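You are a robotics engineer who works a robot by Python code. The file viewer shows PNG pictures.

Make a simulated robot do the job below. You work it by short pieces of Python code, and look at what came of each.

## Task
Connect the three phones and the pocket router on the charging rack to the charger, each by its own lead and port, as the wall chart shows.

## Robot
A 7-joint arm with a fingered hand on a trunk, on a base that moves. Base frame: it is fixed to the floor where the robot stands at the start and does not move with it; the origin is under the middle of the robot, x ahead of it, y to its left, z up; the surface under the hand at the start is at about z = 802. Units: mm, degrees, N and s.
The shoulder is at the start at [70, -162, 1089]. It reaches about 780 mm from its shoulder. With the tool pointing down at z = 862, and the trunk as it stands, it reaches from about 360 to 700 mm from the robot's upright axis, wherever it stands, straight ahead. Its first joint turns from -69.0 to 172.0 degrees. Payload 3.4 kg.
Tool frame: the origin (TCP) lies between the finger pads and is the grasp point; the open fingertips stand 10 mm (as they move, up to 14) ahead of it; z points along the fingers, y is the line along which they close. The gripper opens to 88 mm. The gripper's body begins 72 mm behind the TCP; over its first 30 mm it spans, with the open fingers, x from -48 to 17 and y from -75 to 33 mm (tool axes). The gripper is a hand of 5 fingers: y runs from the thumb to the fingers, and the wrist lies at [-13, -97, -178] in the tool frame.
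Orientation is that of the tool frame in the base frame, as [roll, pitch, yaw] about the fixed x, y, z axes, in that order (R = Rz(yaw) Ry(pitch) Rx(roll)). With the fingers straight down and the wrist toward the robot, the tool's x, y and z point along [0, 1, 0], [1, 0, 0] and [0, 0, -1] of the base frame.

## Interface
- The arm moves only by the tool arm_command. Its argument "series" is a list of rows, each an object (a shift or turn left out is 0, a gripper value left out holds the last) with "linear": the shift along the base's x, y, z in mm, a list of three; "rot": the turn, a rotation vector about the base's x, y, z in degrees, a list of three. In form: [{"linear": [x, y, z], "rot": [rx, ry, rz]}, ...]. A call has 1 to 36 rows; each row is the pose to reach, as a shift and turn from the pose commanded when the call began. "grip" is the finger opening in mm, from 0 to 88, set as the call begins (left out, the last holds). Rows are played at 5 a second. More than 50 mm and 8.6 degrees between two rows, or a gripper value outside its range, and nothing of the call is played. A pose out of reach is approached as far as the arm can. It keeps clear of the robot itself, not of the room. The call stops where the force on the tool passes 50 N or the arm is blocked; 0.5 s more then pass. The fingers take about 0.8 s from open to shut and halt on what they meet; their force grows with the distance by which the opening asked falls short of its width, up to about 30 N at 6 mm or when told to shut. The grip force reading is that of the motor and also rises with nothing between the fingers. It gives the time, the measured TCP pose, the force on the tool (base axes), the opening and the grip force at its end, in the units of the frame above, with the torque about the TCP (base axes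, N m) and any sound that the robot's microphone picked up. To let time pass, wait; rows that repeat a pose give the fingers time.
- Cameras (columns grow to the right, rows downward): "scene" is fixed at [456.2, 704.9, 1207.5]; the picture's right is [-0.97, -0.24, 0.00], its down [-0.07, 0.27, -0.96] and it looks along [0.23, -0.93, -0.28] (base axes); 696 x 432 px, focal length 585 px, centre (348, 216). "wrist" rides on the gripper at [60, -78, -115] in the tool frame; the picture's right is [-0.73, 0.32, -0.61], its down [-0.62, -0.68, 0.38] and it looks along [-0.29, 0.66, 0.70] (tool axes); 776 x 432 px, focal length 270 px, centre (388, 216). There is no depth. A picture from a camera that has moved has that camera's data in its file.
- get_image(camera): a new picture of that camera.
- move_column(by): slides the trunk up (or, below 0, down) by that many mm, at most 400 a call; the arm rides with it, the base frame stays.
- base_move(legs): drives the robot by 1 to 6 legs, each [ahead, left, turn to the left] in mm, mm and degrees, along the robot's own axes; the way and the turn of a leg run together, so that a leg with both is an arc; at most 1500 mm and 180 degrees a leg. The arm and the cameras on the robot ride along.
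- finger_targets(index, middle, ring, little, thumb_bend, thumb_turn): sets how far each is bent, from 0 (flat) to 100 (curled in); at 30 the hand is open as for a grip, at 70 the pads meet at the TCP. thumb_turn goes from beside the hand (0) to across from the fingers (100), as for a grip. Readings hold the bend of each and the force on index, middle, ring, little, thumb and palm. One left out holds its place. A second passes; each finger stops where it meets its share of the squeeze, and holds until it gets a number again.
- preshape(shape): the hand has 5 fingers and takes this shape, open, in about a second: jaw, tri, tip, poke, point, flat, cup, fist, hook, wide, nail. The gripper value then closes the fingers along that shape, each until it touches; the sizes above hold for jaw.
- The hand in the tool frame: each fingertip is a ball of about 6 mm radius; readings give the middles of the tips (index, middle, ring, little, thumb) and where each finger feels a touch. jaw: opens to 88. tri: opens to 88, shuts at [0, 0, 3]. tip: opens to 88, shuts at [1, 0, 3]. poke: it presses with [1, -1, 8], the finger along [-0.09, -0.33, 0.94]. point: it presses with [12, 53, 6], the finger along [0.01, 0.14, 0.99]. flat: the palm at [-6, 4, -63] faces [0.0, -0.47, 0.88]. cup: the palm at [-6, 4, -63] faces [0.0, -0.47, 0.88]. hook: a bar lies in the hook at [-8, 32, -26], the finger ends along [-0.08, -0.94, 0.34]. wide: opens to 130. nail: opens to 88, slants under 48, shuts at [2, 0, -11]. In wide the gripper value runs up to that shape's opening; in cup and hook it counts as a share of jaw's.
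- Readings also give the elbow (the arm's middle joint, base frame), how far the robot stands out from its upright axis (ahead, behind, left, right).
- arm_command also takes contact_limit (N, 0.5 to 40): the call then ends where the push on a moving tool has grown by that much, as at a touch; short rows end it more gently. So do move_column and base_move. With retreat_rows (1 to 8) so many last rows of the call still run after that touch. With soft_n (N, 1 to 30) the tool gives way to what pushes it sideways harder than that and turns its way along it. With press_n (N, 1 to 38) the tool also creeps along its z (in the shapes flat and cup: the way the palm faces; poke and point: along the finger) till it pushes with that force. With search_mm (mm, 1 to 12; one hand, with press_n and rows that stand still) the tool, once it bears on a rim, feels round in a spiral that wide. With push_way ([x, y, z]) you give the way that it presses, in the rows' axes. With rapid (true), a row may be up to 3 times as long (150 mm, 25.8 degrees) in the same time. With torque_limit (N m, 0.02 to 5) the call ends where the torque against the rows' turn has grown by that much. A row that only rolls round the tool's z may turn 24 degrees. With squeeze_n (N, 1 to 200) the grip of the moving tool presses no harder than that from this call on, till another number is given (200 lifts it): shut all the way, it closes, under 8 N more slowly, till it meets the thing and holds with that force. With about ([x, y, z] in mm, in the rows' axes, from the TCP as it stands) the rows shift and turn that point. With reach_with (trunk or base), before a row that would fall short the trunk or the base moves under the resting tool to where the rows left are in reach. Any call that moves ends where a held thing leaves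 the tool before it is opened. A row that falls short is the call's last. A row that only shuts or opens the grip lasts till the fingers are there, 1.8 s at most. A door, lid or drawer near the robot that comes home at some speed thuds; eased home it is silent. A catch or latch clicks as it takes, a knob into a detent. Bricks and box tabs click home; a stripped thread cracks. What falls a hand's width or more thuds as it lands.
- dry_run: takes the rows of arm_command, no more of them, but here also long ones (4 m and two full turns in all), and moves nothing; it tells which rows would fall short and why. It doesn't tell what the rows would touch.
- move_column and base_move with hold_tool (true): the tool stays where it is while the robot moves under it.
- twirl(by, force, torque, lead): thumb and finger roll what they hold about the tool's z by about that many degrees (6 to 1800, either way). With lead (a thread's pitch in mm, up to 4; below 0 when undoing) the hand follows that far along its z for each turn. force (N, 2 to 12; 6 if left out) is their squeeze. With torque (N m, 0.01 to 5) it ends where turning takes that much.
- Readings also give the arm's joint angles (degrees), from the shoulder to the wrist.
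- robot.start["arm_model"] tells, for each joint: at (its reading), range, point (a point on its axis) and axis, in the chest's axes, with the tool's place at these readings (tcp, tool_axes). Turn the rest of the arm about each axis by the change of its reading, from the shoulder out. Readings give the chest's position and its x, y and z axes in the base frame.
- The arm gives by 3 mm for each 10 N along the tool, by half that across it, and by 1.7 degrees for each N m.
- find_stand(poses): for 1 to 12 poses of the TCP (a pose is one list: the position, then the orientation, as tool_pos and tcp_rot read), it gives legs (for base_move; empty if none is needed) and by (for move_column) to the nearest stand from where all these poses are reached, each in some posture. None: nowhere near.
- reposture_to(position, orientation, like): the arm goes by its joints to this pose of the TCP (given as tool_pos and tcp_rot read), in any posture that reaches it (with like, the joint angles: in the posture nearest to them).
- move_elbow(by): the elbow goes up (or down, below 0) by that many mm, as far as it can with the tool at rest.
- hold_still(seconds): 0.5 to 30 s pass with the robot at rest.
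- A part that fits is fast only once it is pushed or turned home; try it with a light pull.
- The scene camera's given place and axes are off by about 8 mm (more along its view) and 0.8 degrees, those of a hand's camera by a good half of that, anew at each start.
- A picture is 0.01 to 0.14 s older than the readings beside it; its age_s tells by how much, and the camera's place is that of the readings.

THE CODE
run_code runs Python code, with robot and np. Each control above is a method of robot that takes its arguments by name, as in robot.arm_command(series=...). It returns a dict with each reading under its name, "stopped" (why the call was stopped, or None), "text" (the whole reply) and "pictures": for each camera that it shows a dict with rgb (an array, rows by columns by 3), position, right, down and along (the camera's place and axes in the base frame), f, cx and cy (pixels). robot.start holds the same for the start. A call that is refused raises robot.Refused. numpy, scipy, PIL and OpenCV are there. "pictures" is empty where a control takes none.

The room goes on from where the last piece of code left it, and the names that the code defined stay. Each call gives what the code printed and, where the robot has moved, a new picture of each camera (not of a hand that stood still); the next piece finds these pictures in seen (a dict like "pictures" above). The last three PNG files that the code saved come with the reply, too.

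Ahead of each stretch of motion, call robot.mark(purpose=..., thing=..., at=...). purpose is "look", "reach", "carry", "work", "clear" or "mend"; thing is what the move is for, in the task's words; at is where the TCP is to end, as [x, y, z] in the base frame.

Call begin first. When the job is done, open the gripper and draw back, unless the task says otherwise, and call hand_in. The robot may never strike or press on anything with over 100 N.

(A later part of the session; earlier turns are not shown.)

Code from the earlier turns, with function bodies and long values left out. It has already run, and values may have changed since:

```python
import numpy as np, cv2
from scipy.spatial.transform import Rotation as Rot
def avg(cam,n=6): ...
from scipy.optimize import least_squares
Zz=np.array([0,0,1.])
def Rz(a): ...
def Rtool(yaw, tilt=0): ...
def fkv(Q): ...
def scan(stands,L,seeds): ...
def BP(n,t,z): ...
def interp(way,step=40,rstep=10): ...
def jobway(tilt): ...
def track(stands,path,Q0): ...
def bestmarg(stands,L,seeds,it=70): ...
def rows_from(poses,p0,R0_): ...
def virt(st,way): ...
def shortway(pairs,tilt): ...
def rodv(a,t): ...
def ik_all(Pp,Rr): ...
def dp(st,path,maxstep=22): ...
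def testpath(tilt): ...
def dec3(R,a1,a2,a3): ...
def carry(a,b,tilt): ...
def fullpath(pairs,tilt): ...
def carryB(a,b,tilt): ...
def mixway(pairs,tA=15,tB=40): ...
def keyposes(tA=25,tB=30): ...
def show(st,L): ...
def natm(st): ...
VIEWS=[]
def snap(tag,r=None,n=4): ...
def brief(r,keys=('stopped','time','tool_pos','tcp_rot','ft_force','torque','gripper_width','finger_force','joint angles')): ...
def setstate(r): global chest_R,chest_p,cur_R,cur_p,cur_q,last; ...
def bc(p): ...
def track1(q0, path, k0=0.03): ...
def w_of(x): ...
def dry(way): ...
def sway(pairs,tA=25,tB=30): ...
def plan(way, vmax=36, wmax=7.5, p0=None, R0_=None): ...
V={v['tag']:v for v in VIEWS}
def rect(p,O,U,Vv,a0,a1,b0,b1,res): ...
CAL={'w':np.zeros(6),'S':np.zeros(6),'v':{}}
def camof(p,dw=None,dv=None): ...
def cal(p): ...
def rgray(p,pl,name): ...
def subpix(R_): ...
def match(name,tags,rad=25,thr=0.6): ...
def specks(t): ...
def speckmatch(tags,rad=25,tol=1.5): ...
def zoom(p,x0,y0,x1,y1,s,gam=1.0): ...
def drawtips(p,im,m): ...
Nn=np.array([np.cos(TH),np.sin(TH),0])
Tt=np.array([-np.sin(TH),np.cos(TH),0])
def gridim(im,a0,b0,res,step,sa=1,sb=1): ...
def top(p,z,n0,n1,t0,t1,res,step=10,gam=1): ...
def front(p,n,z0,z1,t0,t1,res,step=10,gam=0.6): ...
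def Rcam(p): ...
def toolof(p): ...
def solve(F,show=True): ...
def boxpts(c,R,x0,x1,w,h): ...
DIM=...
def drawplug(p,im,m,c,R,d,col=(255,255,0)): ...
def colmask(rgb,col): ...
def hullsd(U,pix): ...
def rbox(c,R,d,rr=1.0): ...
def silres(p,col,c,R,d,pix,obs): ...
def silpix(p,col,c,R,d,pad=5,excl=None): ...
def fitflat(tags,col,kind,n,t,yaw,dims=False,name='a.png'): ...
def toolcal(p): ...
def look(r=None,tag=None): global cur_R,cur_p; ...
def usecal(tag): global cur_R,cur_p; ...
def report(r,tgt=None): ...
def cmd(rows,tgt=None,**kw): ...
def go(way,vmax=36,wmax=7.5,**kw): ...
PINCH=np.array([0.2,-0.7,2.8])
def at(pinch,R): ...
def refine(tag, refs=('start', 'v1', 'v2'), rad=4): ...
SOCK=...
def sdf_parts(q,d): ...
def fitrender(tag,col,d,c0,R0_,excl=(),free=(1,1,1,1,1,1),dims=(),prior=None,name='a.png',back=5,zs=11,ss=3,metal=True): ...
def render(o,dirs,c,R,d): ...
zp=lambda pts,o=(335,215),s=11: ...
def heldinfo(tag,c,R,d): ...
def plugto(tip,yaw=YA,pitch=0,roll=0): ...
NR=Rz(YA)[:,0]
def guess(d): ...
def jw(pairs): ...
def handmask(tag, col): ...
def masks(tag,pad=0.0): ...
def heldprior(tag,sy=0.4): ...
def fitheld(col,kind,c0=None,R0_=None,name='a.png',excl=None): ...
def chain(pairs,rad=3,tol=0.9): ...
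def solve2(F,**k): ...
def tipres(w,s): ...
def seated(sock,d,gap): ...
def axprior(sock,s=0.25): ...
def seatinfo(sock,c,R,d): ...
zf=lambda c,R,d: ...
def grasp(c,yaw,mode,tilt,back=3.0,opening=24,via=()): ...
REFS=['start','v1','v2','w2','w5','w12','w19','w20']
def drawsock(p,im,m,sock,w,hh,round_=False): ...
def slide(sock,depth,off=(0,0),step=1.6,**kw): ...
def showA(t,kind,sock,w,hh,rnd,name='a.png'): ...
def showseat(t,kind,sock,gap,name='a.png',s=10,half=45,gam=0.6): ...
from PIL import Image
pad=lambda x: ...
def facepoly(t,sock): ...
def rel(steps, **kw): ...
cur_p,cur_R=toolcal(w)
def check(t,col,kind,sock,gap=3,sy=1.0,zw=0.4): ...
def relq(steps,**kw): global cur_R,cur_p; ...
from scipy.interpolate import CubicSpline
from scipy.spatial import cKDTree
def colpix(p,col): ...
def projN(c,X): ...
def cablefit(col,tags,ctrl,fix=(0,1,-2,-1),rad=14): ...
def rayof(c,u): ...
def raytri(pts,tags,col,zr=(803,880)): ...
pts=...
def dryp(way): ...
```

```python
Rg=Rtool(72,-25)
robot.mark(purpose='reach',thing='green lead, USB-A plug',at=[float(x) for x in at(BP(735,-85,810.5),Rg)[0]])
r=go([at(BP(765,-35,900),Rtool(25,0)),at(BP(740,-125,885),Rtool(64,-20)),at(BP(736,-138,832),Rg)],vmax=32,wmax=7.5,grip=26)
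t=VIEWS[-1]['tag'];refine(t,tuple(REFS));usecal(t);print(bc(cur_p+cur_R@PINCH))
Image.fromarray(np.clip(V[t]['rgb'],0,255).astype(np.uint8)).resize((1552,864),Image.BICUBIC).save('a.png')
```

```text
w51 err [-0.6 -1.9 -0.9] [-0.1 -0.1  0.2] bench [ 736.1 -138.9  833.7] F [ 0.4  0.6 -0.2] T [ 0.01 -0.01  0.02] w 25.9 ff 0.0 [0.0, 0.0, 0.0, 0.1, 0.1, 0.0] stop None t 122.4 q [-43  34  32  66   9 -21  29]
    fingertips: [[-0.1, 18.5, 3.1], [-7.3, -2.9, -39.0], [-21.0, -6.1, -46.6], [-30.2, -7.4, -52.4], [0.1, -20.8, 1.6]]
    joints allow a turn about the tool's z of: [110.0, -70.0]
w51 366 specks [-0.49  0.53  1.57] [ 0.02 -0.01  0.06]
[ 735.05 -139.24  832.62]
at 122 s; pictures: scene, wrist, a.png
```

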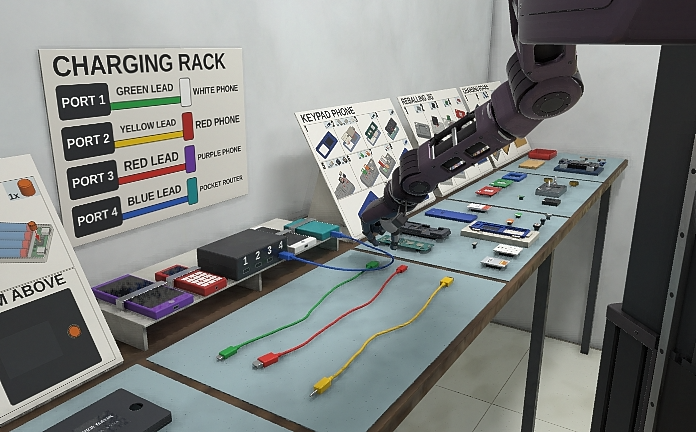

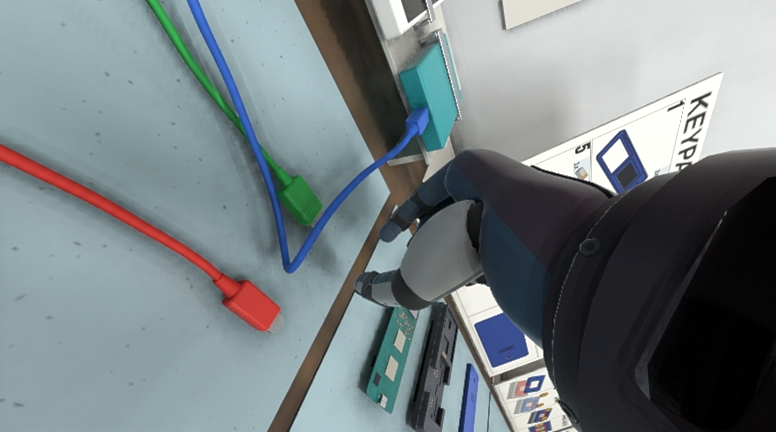

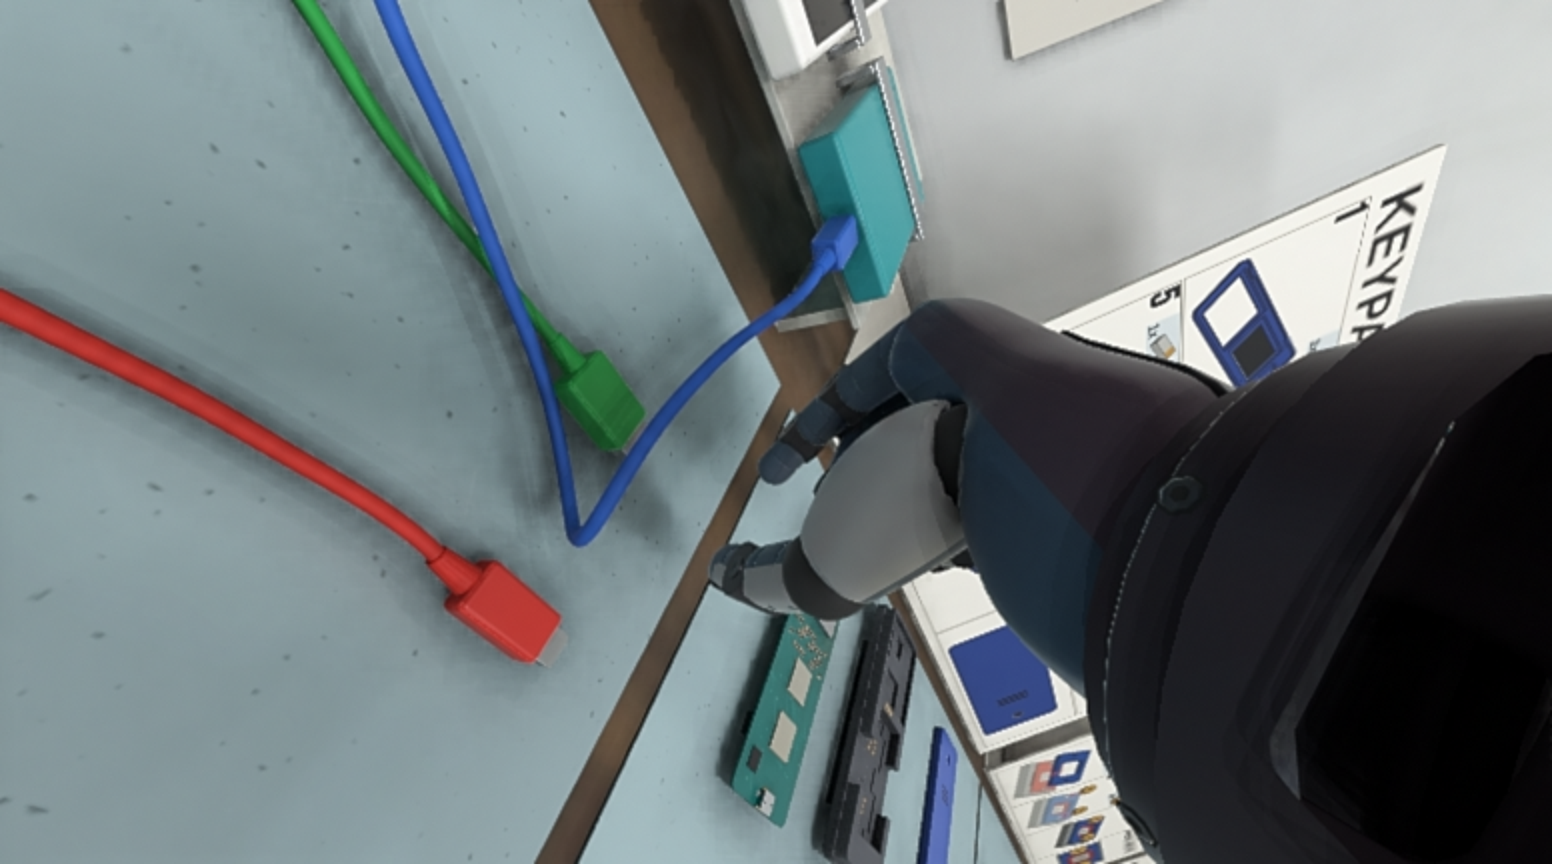

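```python
raytri(pts,['w51'],'blue')
hG=fitflat(['w51'],'green','A',735,-91,-108,name='a.png')
DIM['M'].update(rr=1.8,r0=3.2,r1=2.0,sl=10.0,rc=1.75)
hR=fitrender('w51','red',DIM['M'],BP(680,-103,CAL['mat'][0]+3.8),Rz(-108),free=(1,1,1,0,0,1),dims=('L','W','H','l','w'),prior=zf,name='b.png',zs=6)
print(bc(hR[0]),Rot.from_matrix(hR[1]).as_euler('xyz',degrees=True),hR[2])
```

```text
[303. 261.] [[]]
[320. 266.] [[]]
[337. 269.] [[]]
[353. 270.] [[[733, -21, 821]]]
[367. 270.] [[[729, -60, 809]]]
[380. 268.] [[[717, -90, 805]]]
[388. 265.] [[[712, -112, 806], [705, -99, 811]]]
[393. 260.] [[[694, -98, 824]]]
[390. 255.] [[[698, -91, 836], [691, -79, 841]]]
[380. 250.] [[[716, -85, 844], [693, -44, 861]]]
[367. 245.] [[[745, -87, 847]]]
[355. 240.] [[[775, -94, 850]]]
green A [ 734.23  -90.51 -107.92]
Traceback (most recent call last):
  File "code109", line 5, in <module>
    hR=fitrender('w51','red',DIM['M'],BP(680,-103,CAL['mat'][0]+3.8),Rz(-108),free=(1,1,1,0,0,1),dims=('L','W','H','l','w'),prior=zf,name='b.png',zs=6)
  File "code42", line 53, in fitrender
    print(tag,'fit',x,'sd',np.sqrt(np.diag(np.linalg.inv(Hs))),'cost',round(min(cs)),use.sum())
                                           ~~~~~~~~~~~~~^^^^
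numpy.linalg.LinAlgError: Singular matrix
at 122 s; pictures: a.png
```

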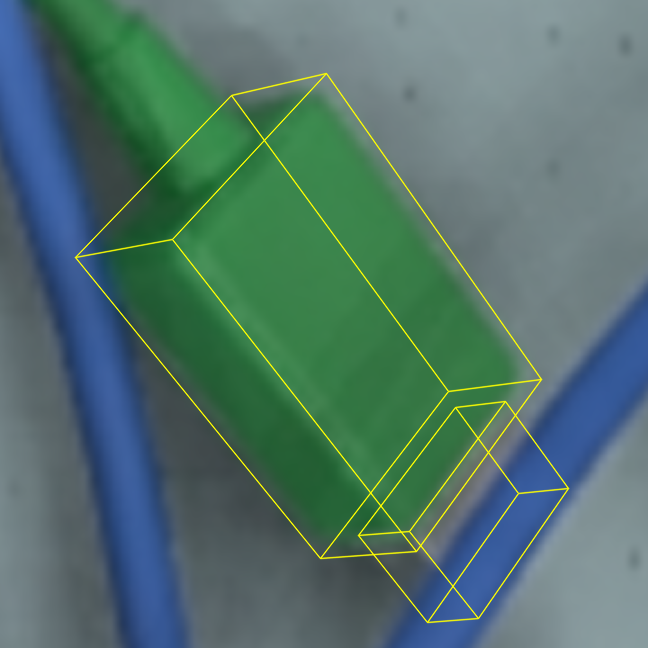

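```python
r=go([at(BP(738,-122,816),Rg),at(BP(738.2,-108,812.6),Rg),at(BP(738,-94,812.3),Rg),at(BP(735,-84.8,812.0),Rg)],vmax=5,contact_limit=3.0)
t=VIEWS[-1]['tag'];refine(t,tuple(REFS));usecal(t);print(bc(cur_p+cur_R@PINCH))
Image.fromarray(zoom(V[t],220,110,520,350,6,0.7)[0].astype(np.uint8)).save('a.png')
Image.fromarray(zoom(avg('scene',6),270,190,450,310,8,0.8)[0].astype(np.uint8)).save('b.png')
```

```text
w52 err [ 0.9 -0.8 -0.9] [-0.   0.3 -0.4] bench [736.6 -84.6 813.7] F [ 0.4 -0.6 -0.4] T [ 0.04 -0.03 -0.03] w 25.8 ff 0.0 [0.0, 0.0, 0.0, 0.1, 0.0, 0.0] stop None t 126.5 q [-36  28  32  71   0 -29  29]
    fingertips: [[0.2, 18.9, 3.3], [-7.3, -2.9, -39.0], [-21.0, -6.1, -46.6], [-30.2, -7.4, -52.4], [0.1, -20.8, 1.6]]
    joints allow a turn about the tool's z of: [110.0, -40.0]
w52 482 specks [1.07 0.9  0.69] [ 0.02 -0.02  0.05]
[737.03 -84.55 811.75]
at 127 s; pictures: scene, wrist, a.png, b.png
```

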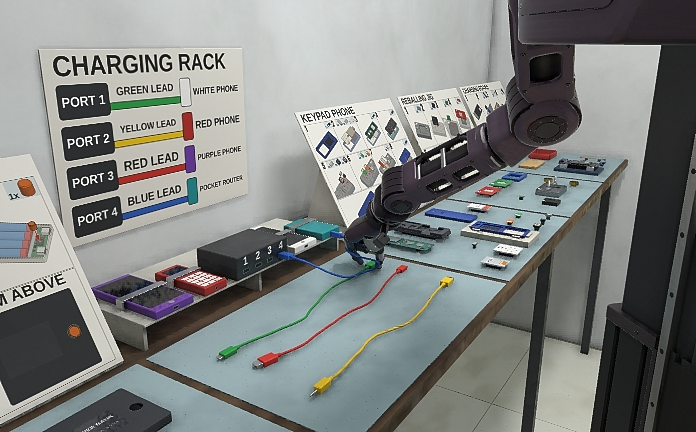

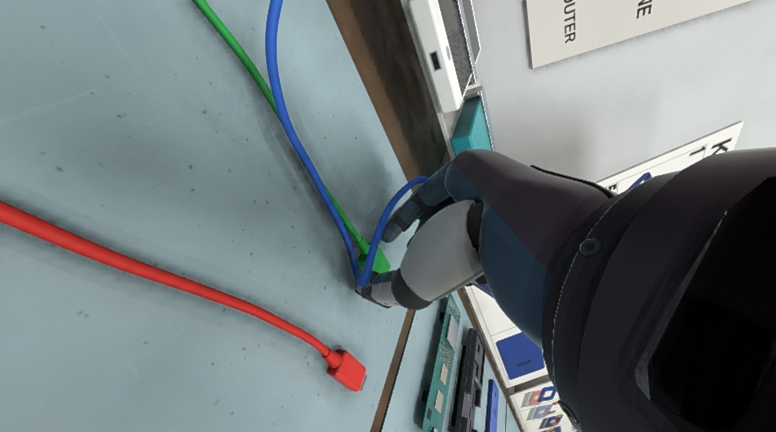

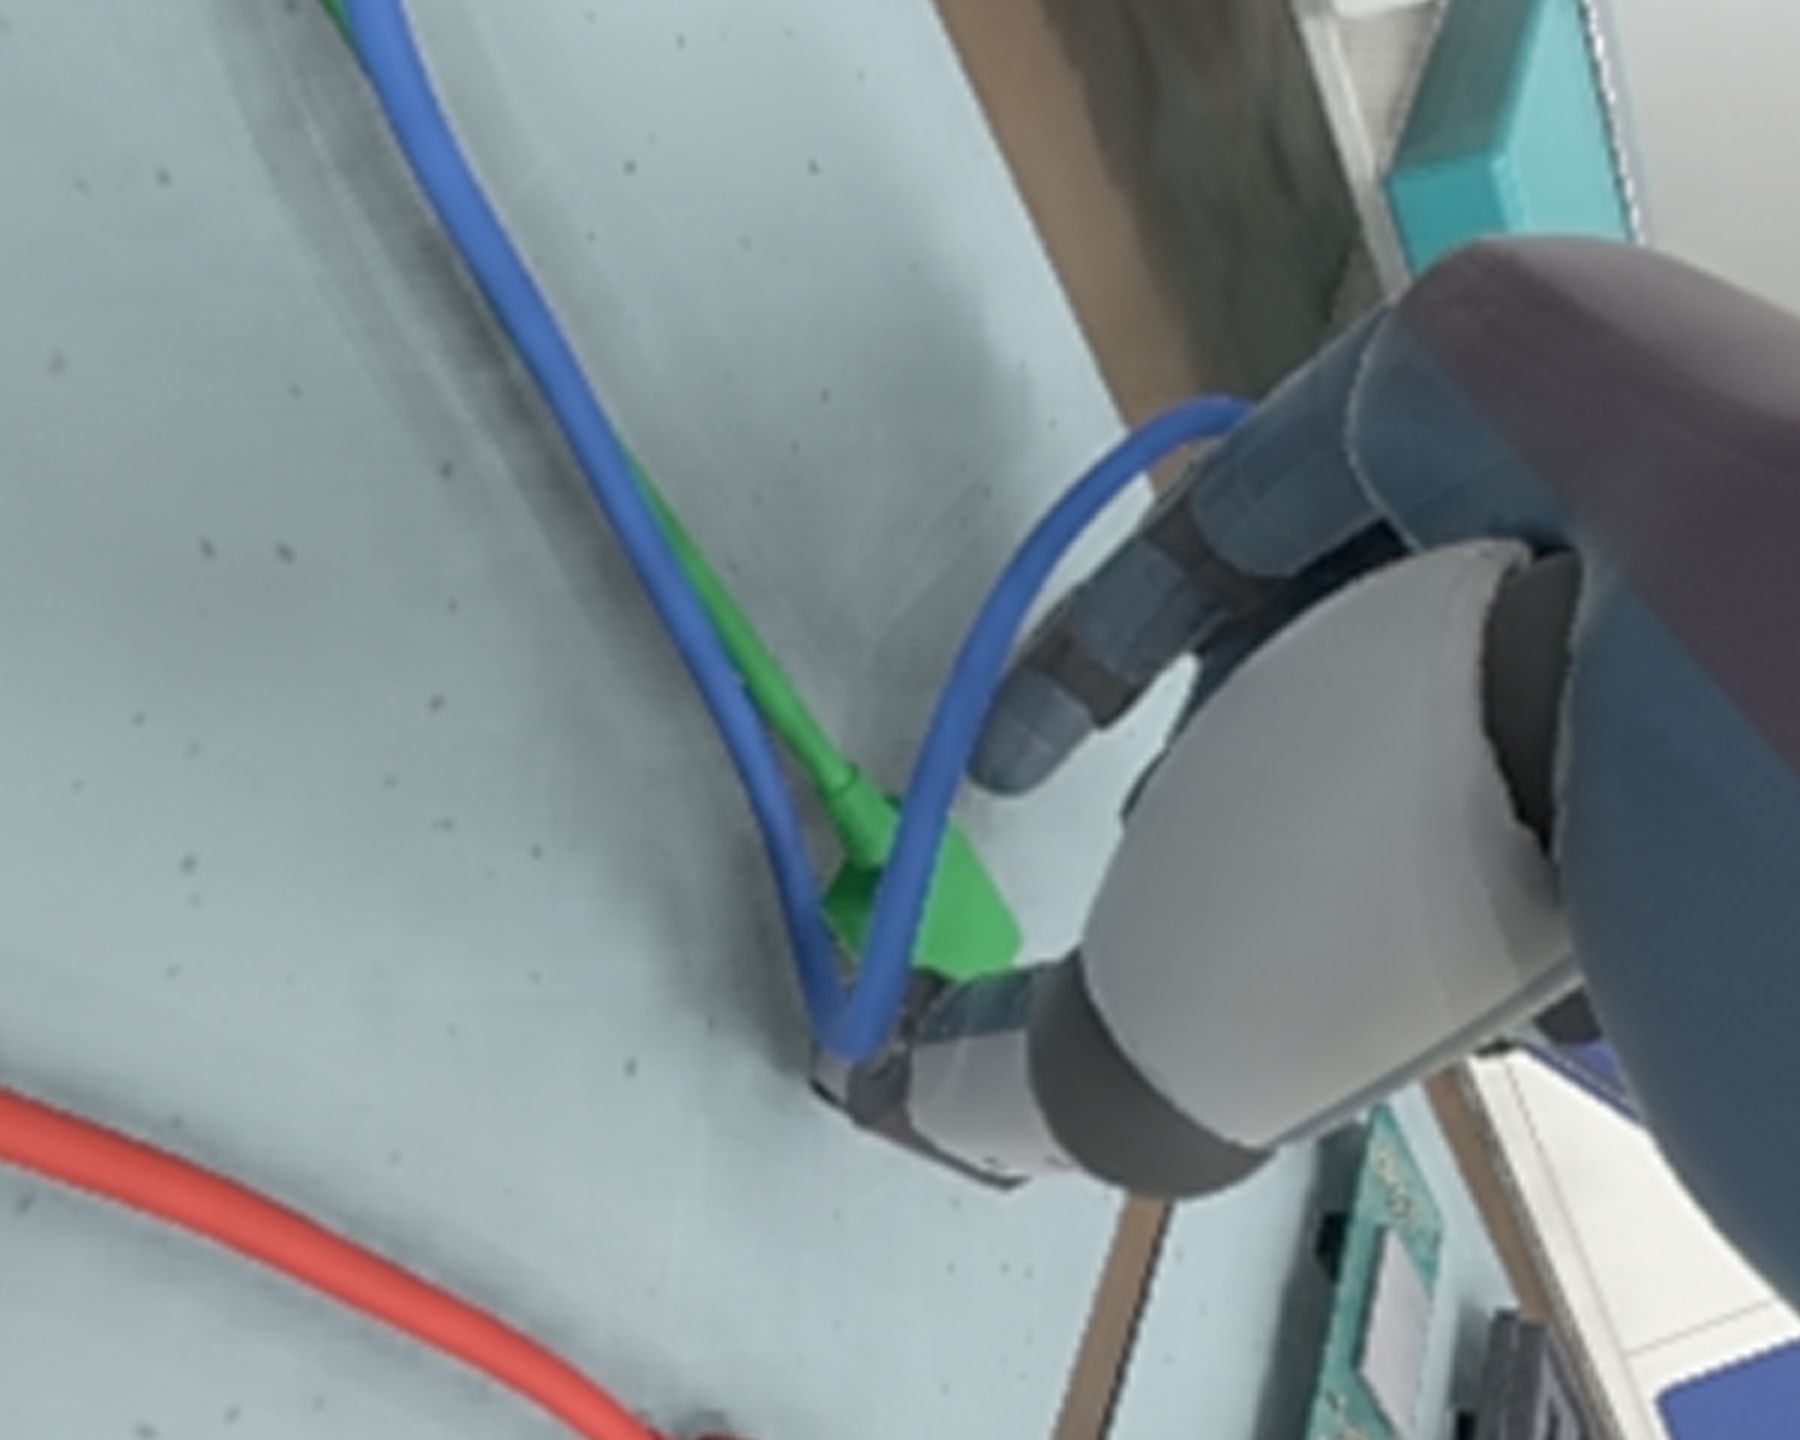

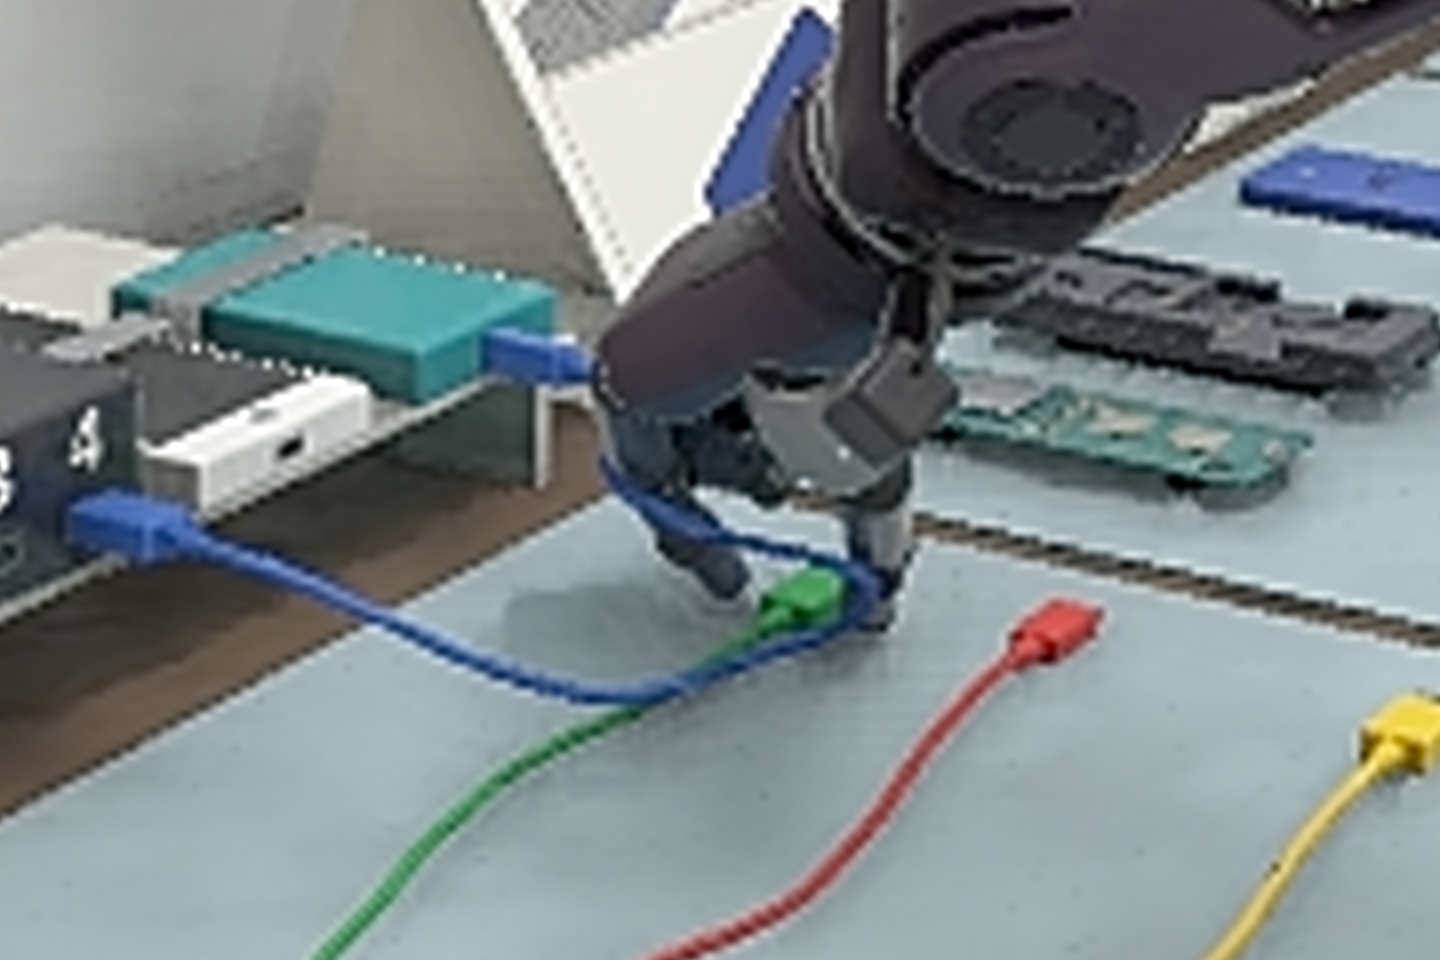

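```python
r=go([at(BP(734.6,-84.6,809.3),Rg)],vmax=3,contact_limit=2.0)
t=VIEWS[-1]['tag'];refine(t,tuple(REFS));usecal(t);print(bc(cur_p+cur_R@PINCH))
_=heldinfo(t,*hG)
im,m=zoom(V[t],335,215,425,310,10,0.6);i0=im.copy();drawplug(V[t],im,m,*hG);drawtips(V[t],im,m);Image.fromarray(np.hstack([i0,im]).astype(np.uint8)).save('a.png')
```

```text
w53 err [1.4 0.3 1.4] [ 0.  -0.1 -0.2] bench [736.7 -83.3 813.3] F [ 0.3 -0.9  2.9] T [ 0.08 -0.04 -0.02] w 27.3 ff 0.1 [2.0, 0.1, 0.0, 0.0, 0.4, 0.0] stop stopped in row 3: the force on the tool changed by as much as was asked; the commanded pose now lies on the row's line, as far along as the tool got t 127.9 q [-36  28  32  71   0 -28  29]
    fingertips: [[0.2, 18.9, 3.3], [-7.3, -2.9, -39.0], [-21.0, -6.1, -46.6], [-30.2, -7.4, -52.4], [0.3, -19.3, 1.7]]
    touch: [[2.8, 20.9, 10.5], -, -, -, [3.3, -22.5, 9.3]]
    joints allow a turn about the tool's z of: [110.0, -40.0]
    stopped in row 3: the force on the tool changed by as much as was asked; the commanded pose now lies on the row's line, as far along as the tool got
w53 478 specks [-0.71  1.01  0.24] [ 0.13 -0.03  0.03]
[735.33 -83.1  810.66]
finger balls in plug axes [-7.1 20.7  3.4] [ -8.  -17.5   4.7]
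roll,pitch(+nose down),yaw vs rack [  0.    0.  -89.9] tip [ 734.2 -110.4  806.9]
at 128 s; pictures: scene, wrist, a.png
```

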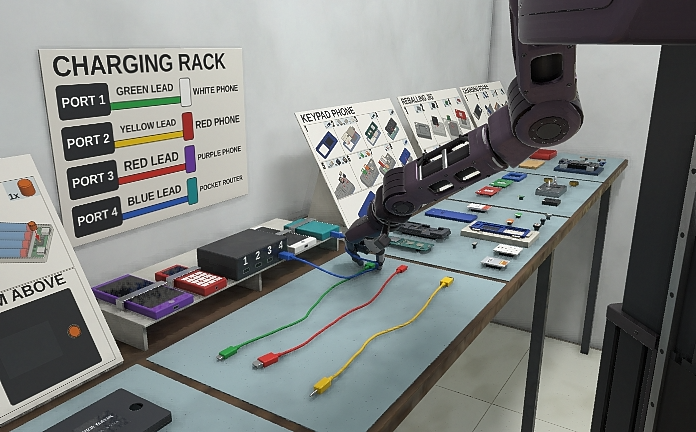

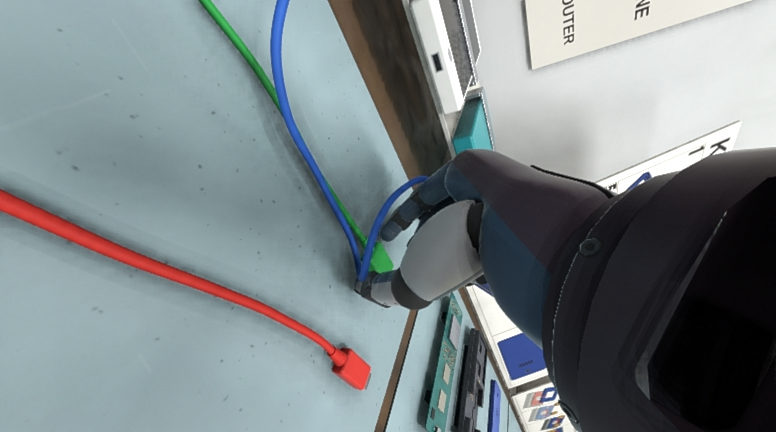

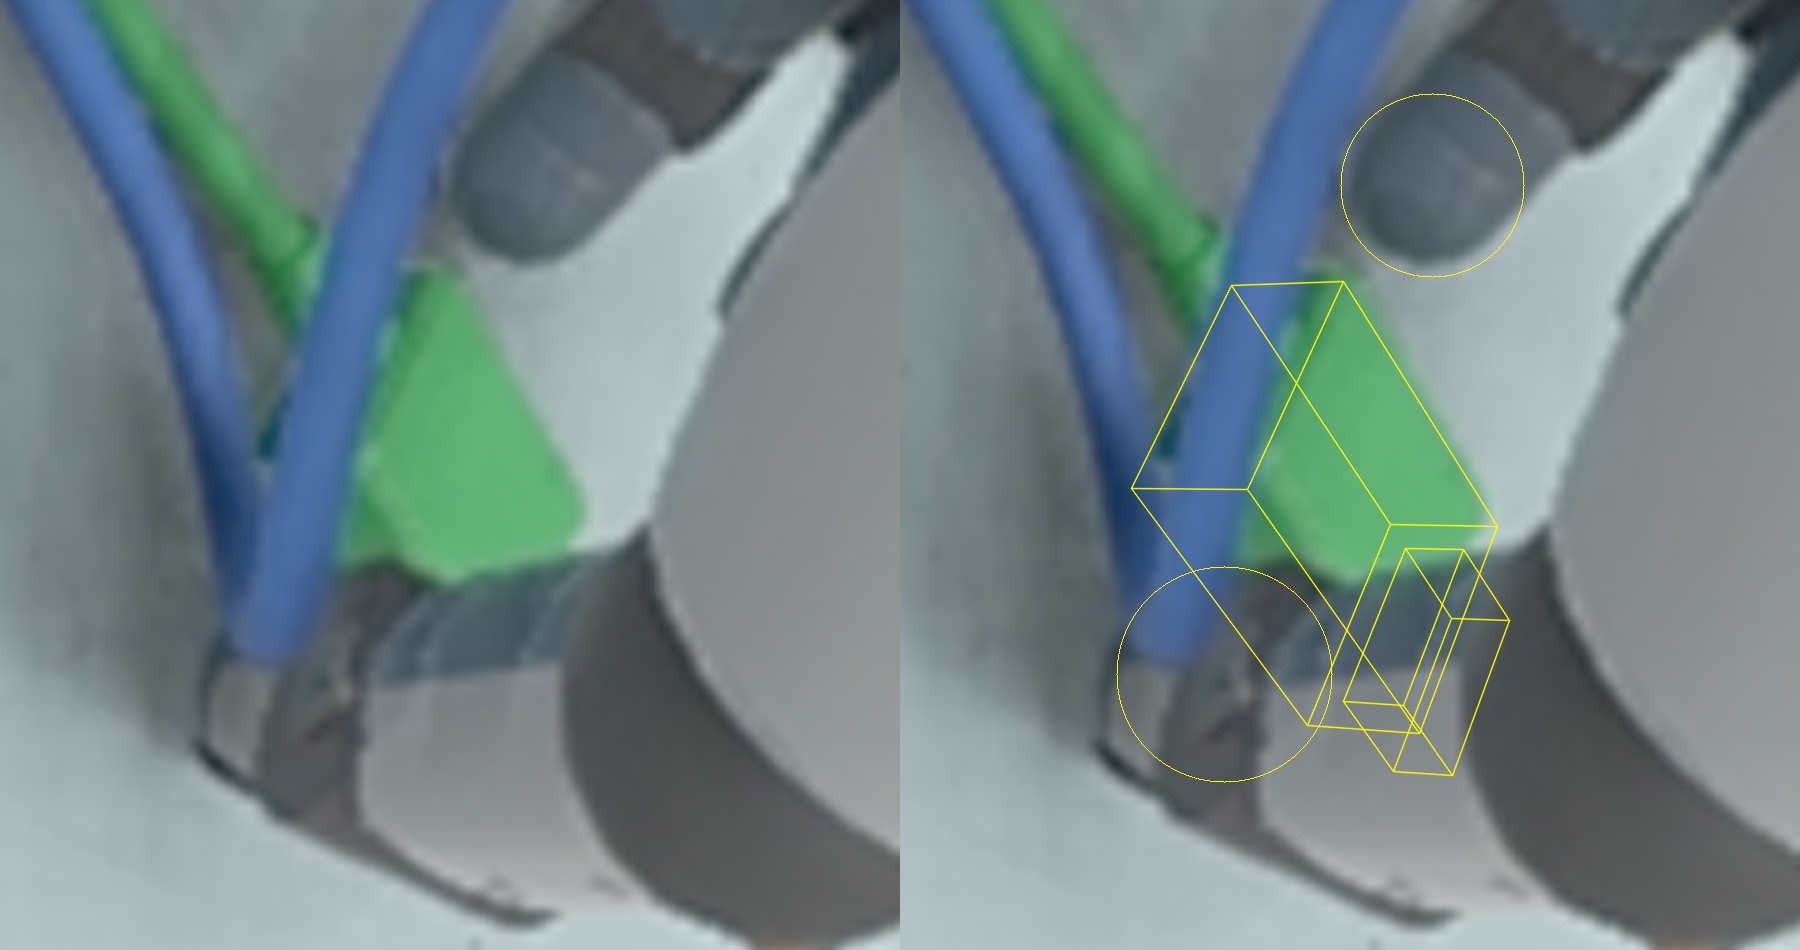

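```python
pin=cur_p+cur_R@PINCH
g=pin-1.0*Tt+0.2*Zz
r=cmd(rows_from([at(g,cur_R)]*2,cur_p,cur_R),None,grip=0,squeeze_n=9)
t=VIEWS[-1]['tag'];refine(t,tuple(REFS));usecal(t);print(bc(cur_p+cur_R@PINCH))
def colpolys(t,col,box,dil=1):
    P=colpix(V[t],col).astype(int);m=np.zeros((432,776),np.uint8);m[P[:,1],P[:,0]]=1
    x0,y0,x1,y1=box;m2=np.zeros_like(m);m2[y0:y1,x0:x1]=m[y0:y1,x0:x1];m2=cv2.dilate(m2,np.ones((2*dil+1,2*dil+1),np.uint8))
    cs,_=cv2.findContours(m2,cv2.RETR_EXTERNAL,cv2.CHAIN_APPROX_NONE);return [c[:,0]+0.5 for c in cs if len(c)>8]
hG2=fitrender(t,'green',DIM['A'],hG[0]+1.2*Nn,hG[1],excl=masks(t)+colpolys(t,'blue',(330,200,385,290)),free=(1,1,1,0,0,1),prior=zf,name='f.png',zs=7)
print(bc(hG2[0]));TIPT,RPT=heldinfo(t,*hG2)
im,m=zoom(V[t],335,215,425,310,10,0.6);i0=im.copy();drawplug(V[t],im,m,*hG2);drawtips(V[t],im,m);Image.fromarray(np.hstack([i0,im]).astype(np.uint8)).save('a.png')
```

```text
w54 bench [737.2 -83.4 813.9] F [ 1.9 -0.9  3.7] T [ 0.02 -0.06 -0.03] w 10.5 ff 4.3 [4.8, 0.0, 0.0, 0.0, 1.4, 0.0] stop None t 128.8 q [-36  28  32  71   0 -28  29]
    fingertips: [[-0.3, 12.5, 4.4], [-7.3, -2.9, -39.0], [-21.0, -6.1, -46.6], [-30.2, -7.4, -52.4], [-0.1, -12.9, 2.7]]
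    touch: [[1.8, 11.9, 8.6], -, -, -, [0.5, -8.6, 3.1]]
    joints allow a turn about the tool's z of: [110.0, -40.0]
w54 467 specks [-0.84  1.04  0.12] [ 0.13 -0.02  0.04]
[735.67 -83.08 811.1 ]
w54 fit [-0.8   0.93  0.02 -1.22] sd [0.14 0.11 0.1  0.3 ] cost 209 366
[736.37 -89.71 806.91]
finger balls in plug axes [-5.7 12.4  3. ] [ -6.2 -13.1   4.4]
roll,pitch(+nose down),yaw vs rack [  0.    0.  -91.1] tip [ 735.9 -109.6  806.9]
at 129 s; pictures: scene, wrist, f.png, a.png
```

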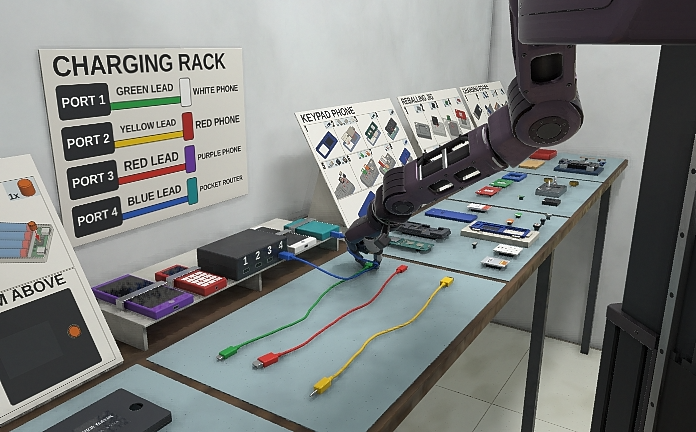

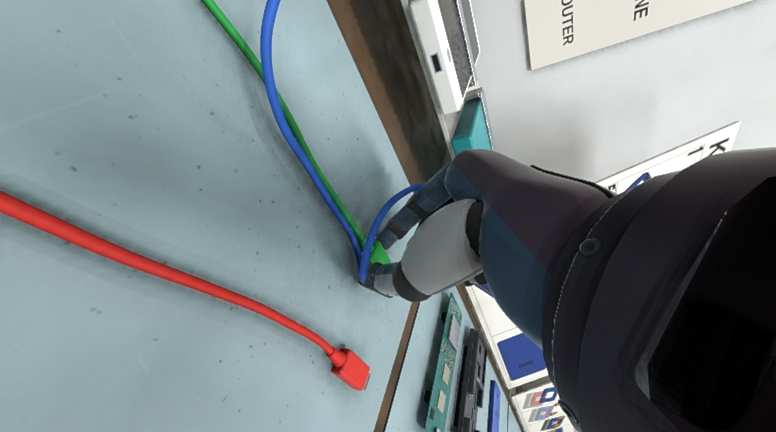

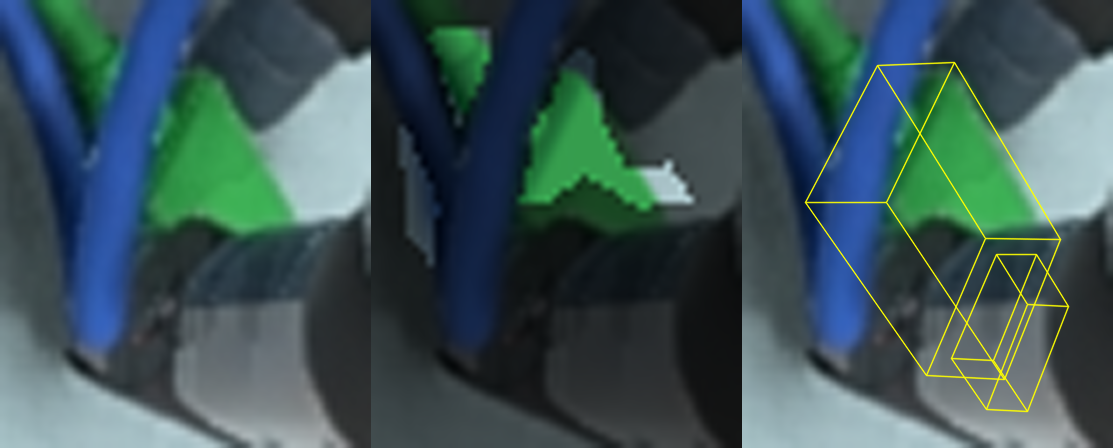

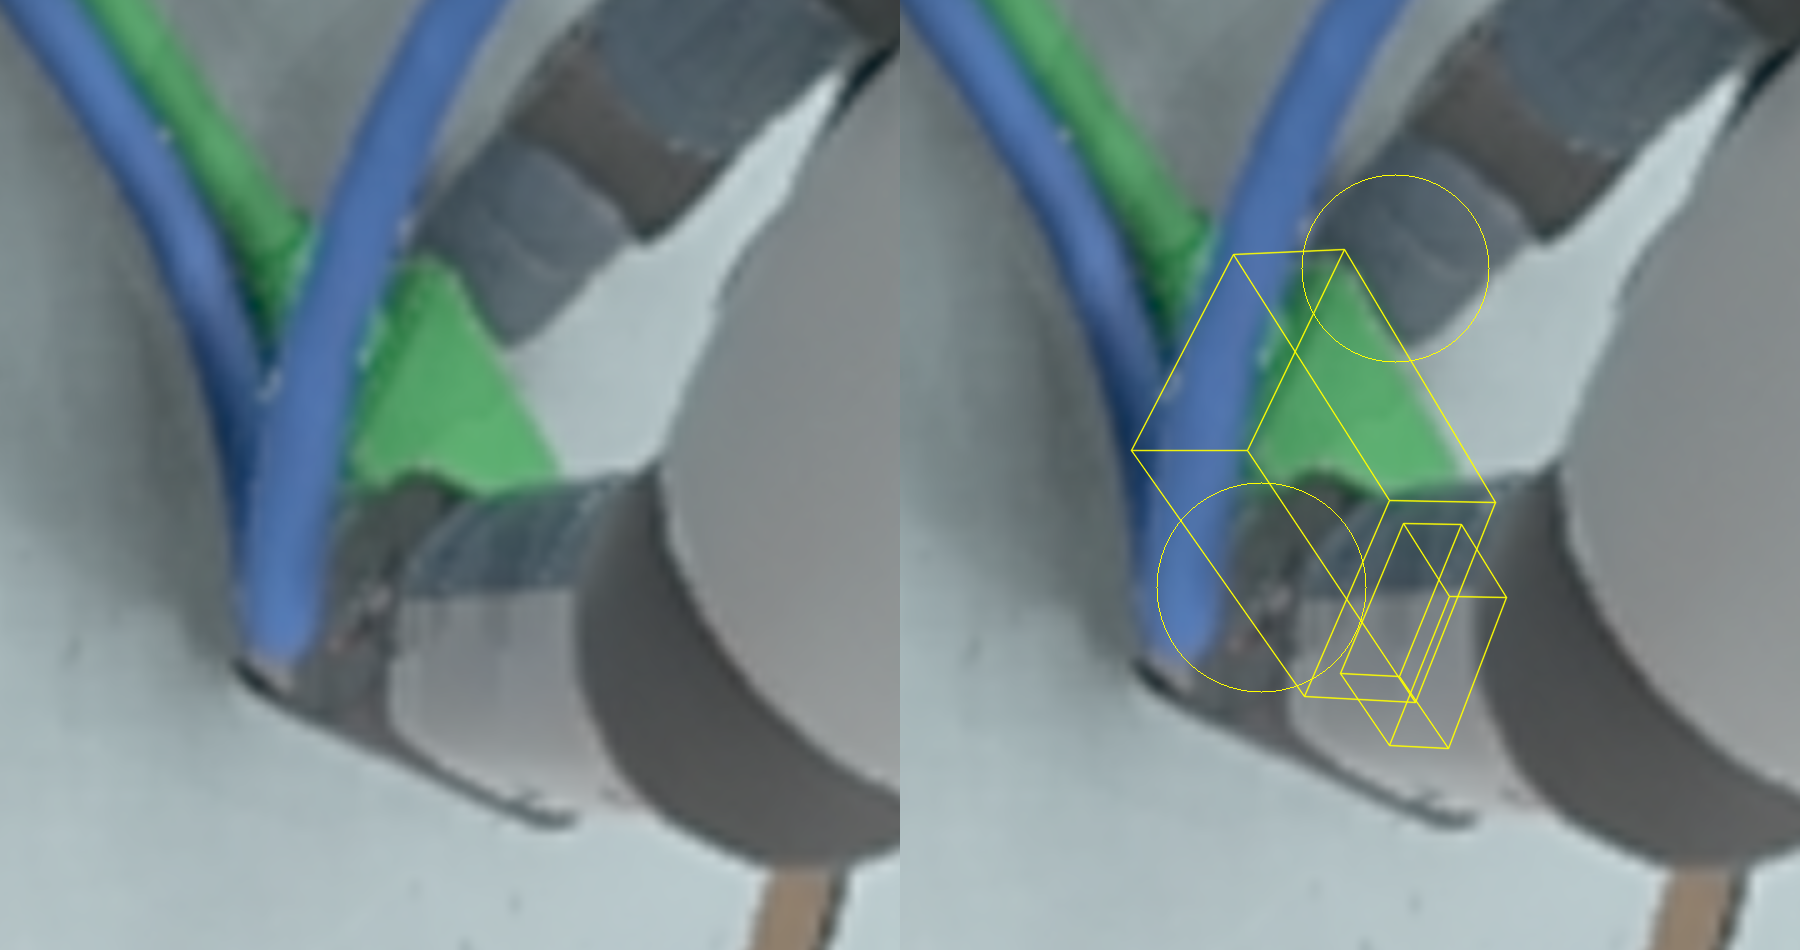

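```python
r=robot.get_image(camera='wrist');print(r['text'])
Image.fromarray(zoom(r['pictures']['wrist'],335,215,425,310,10,0.6)[0].astype(np.uint8)).save('a.png')
```

```text
taken
at 129 s; pictures: a.png
```

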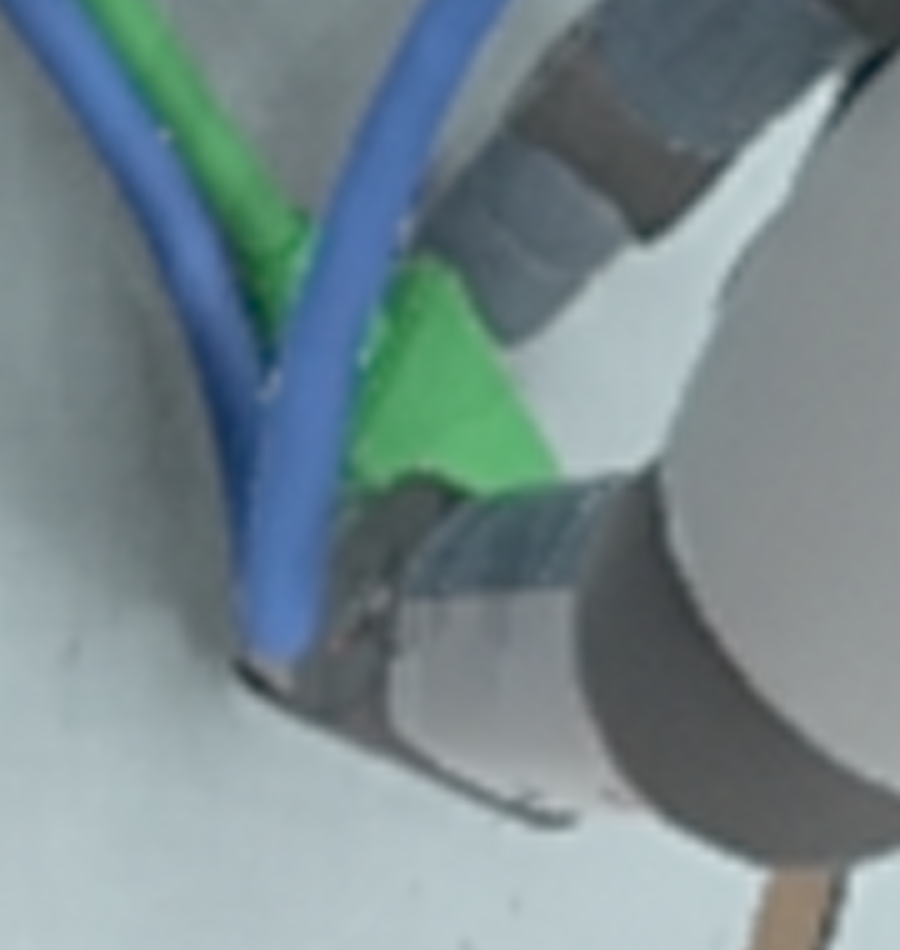

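```python
robot.mark(purpose='carry',thing='green lead, USB-A plug to port 1',at=[float(x) for x in plugto(BP(*SOCK['p1'])+7.8*NR)[0]])
t,r=relq([(-0.3,0,0.6),(-0.6,0,1.2),(-0.6,0,1.2)],grip=0,squeeze_n=12)
refine(t,tuple(REFS));usecal(t);print(bc(cur_p+cur_R@PINCH))
hG3=fitrender(t,'green',DIM['A'],*hG2[:2],excl=masks(t)+colpolys(t,'blue',(330,200,385,290)),free=(1,1,1,0,0,1),prior=zf,name='f.png',zs=7)
print(bc(hG3[0]));_=heldinfo(t,*hG3)
```

```text
w55 bench [735.  -85.4 813.8] F [ 0.5 -1.   0. ] T [ 0.05 -0.02  0.02] w 7.7 ff 5.4 [6.3, 0.0, 0.0, 0.0, 5.8, 0.0] stop None t 130.0 q [-36  28  32  71   0 -28  29]
    fingertips: [[0.8, 10.0, 3.7], [-7.0, -3.5, -47.7], [-20.0, -5.3, -52.7], [-30.1, -7.2, -56.6], [-0.1, -12.9, 2.7]]
    touch: [[1.5, 7.1, 3.5], -, -, -, [0.0, -10.6, 2.6]]
    joints allow a turn about the tool's z of: [120.0, -40.0]
w55 494 specks [-0.3   1.71  0.29] [-0.01 -0.02  0.07]
[734.12 -84.61 811.53]
w55 fit [-0.02 -2.87 -0.02  2.92] sd [0.16 0.11 0.1  0.21] cost 278 470
[733.49 -89.62 806.88]
finger balls in plug axes [-4.8 11.5  3.6] [ -5.2 -11.4   4.9]
roll,pitch(+nose down),yaw vs rack [  0.    0.  -88.2] tip [ 734.  -109.5  806.9]
at 130 s; pictures: scene, wrist, f.png
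```

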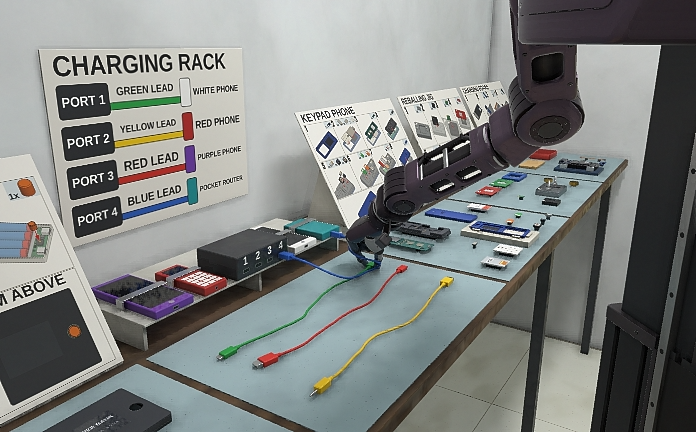

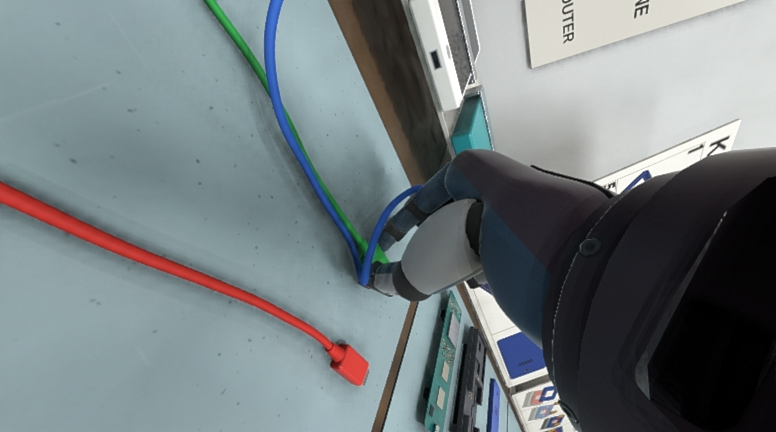

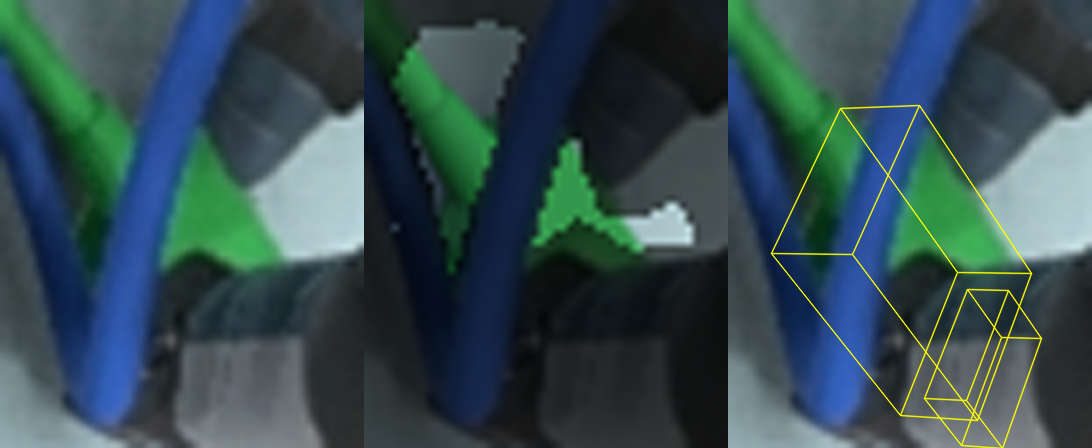

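```python
TIPT,RPT=heldinfo(t,*hG3)
r=go([at(BP(729,-102,818),Rg),at(BP(697,-114,829),Rg),at(BP(660,-98,843),Rtool(76,-25))],vmax=16)
t=VIEWS[-1]['tag'];refine(t,tuple(REFS));usecal(t)
hG4=fitrender(t,'green',DIM['A'],*guess(DIM['A']),excl=masks(t),prior=heldprior(t),name='f.png',zs=7);_=heldinfo(t,*hG4)
print('tip as before',bc(cur_p+cur_R@TIPT))
im,m=zoom(V[t],335,215,425,310,10,0.6);i0=im.copy();drawplug(V[t],im,m,*guess(DIM['A']),DIM['A']);Image.fromarray(np.hstack([i0,im]).astype(np.uint8)).save('a.png')
```

```text
finger balls in plug axes [-4.8 11.5  3.6] [ -5.2 -11.4   4.9]
roll,pitch(+nose down),yaw vs rack [  0.    0.  -88.2] tip [ 734.  -109.5  806.9]
w56 err [-1.4 -2.  -0.4] [-0.2 -0.2  0.3] bench [659.2 -99.  845.2] F [-0.1 -0.   0.1] T [ 0.02  0.01 -0.05] w 7.1 ff 5.2 [6.2, 0.0, 0.0, 0.0, 5.8, 0.0] stop None t 132.6 q [-52  20  36  87   0 -25  28]
    fingertips: [[0.8, 10.0, 3.7], [-7.5, -1.9, -47.8], [-21.4, -4.8, -53.6], [-30.9, -4.7, -59.2], [-0.1, -12.9, 2.7]]
    touch: [[0.9, 6.0, 3.9], -, -, -, [0.4, -10.6, 3.6]]
    joints allow a turn about the tool's z of: [250.0, -30.0]
w56 328 specks [ 0.72  0.83 -0.43] [-0.02  0.06 -0.04]
w56 fit [ 1.74  0.3  -0.34 -0.81 -0.02 -2.24] sd [0.22 0.19 0.22 0.68 0.43 0.34] cost 615 878
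finger balls in plug axes [-7.  10.8  4.1] [ -6.4 -12.1   5. ]
roll,pitch(+nose down),yaw vs rack [ -0.7  -0.4 -86.1] tip [ 660.7 -125.9  837.3]
tip as before [ 661.02 -124.18  837.66]
at 133 s; pictures: scene, wrist, f.png, a.png
```

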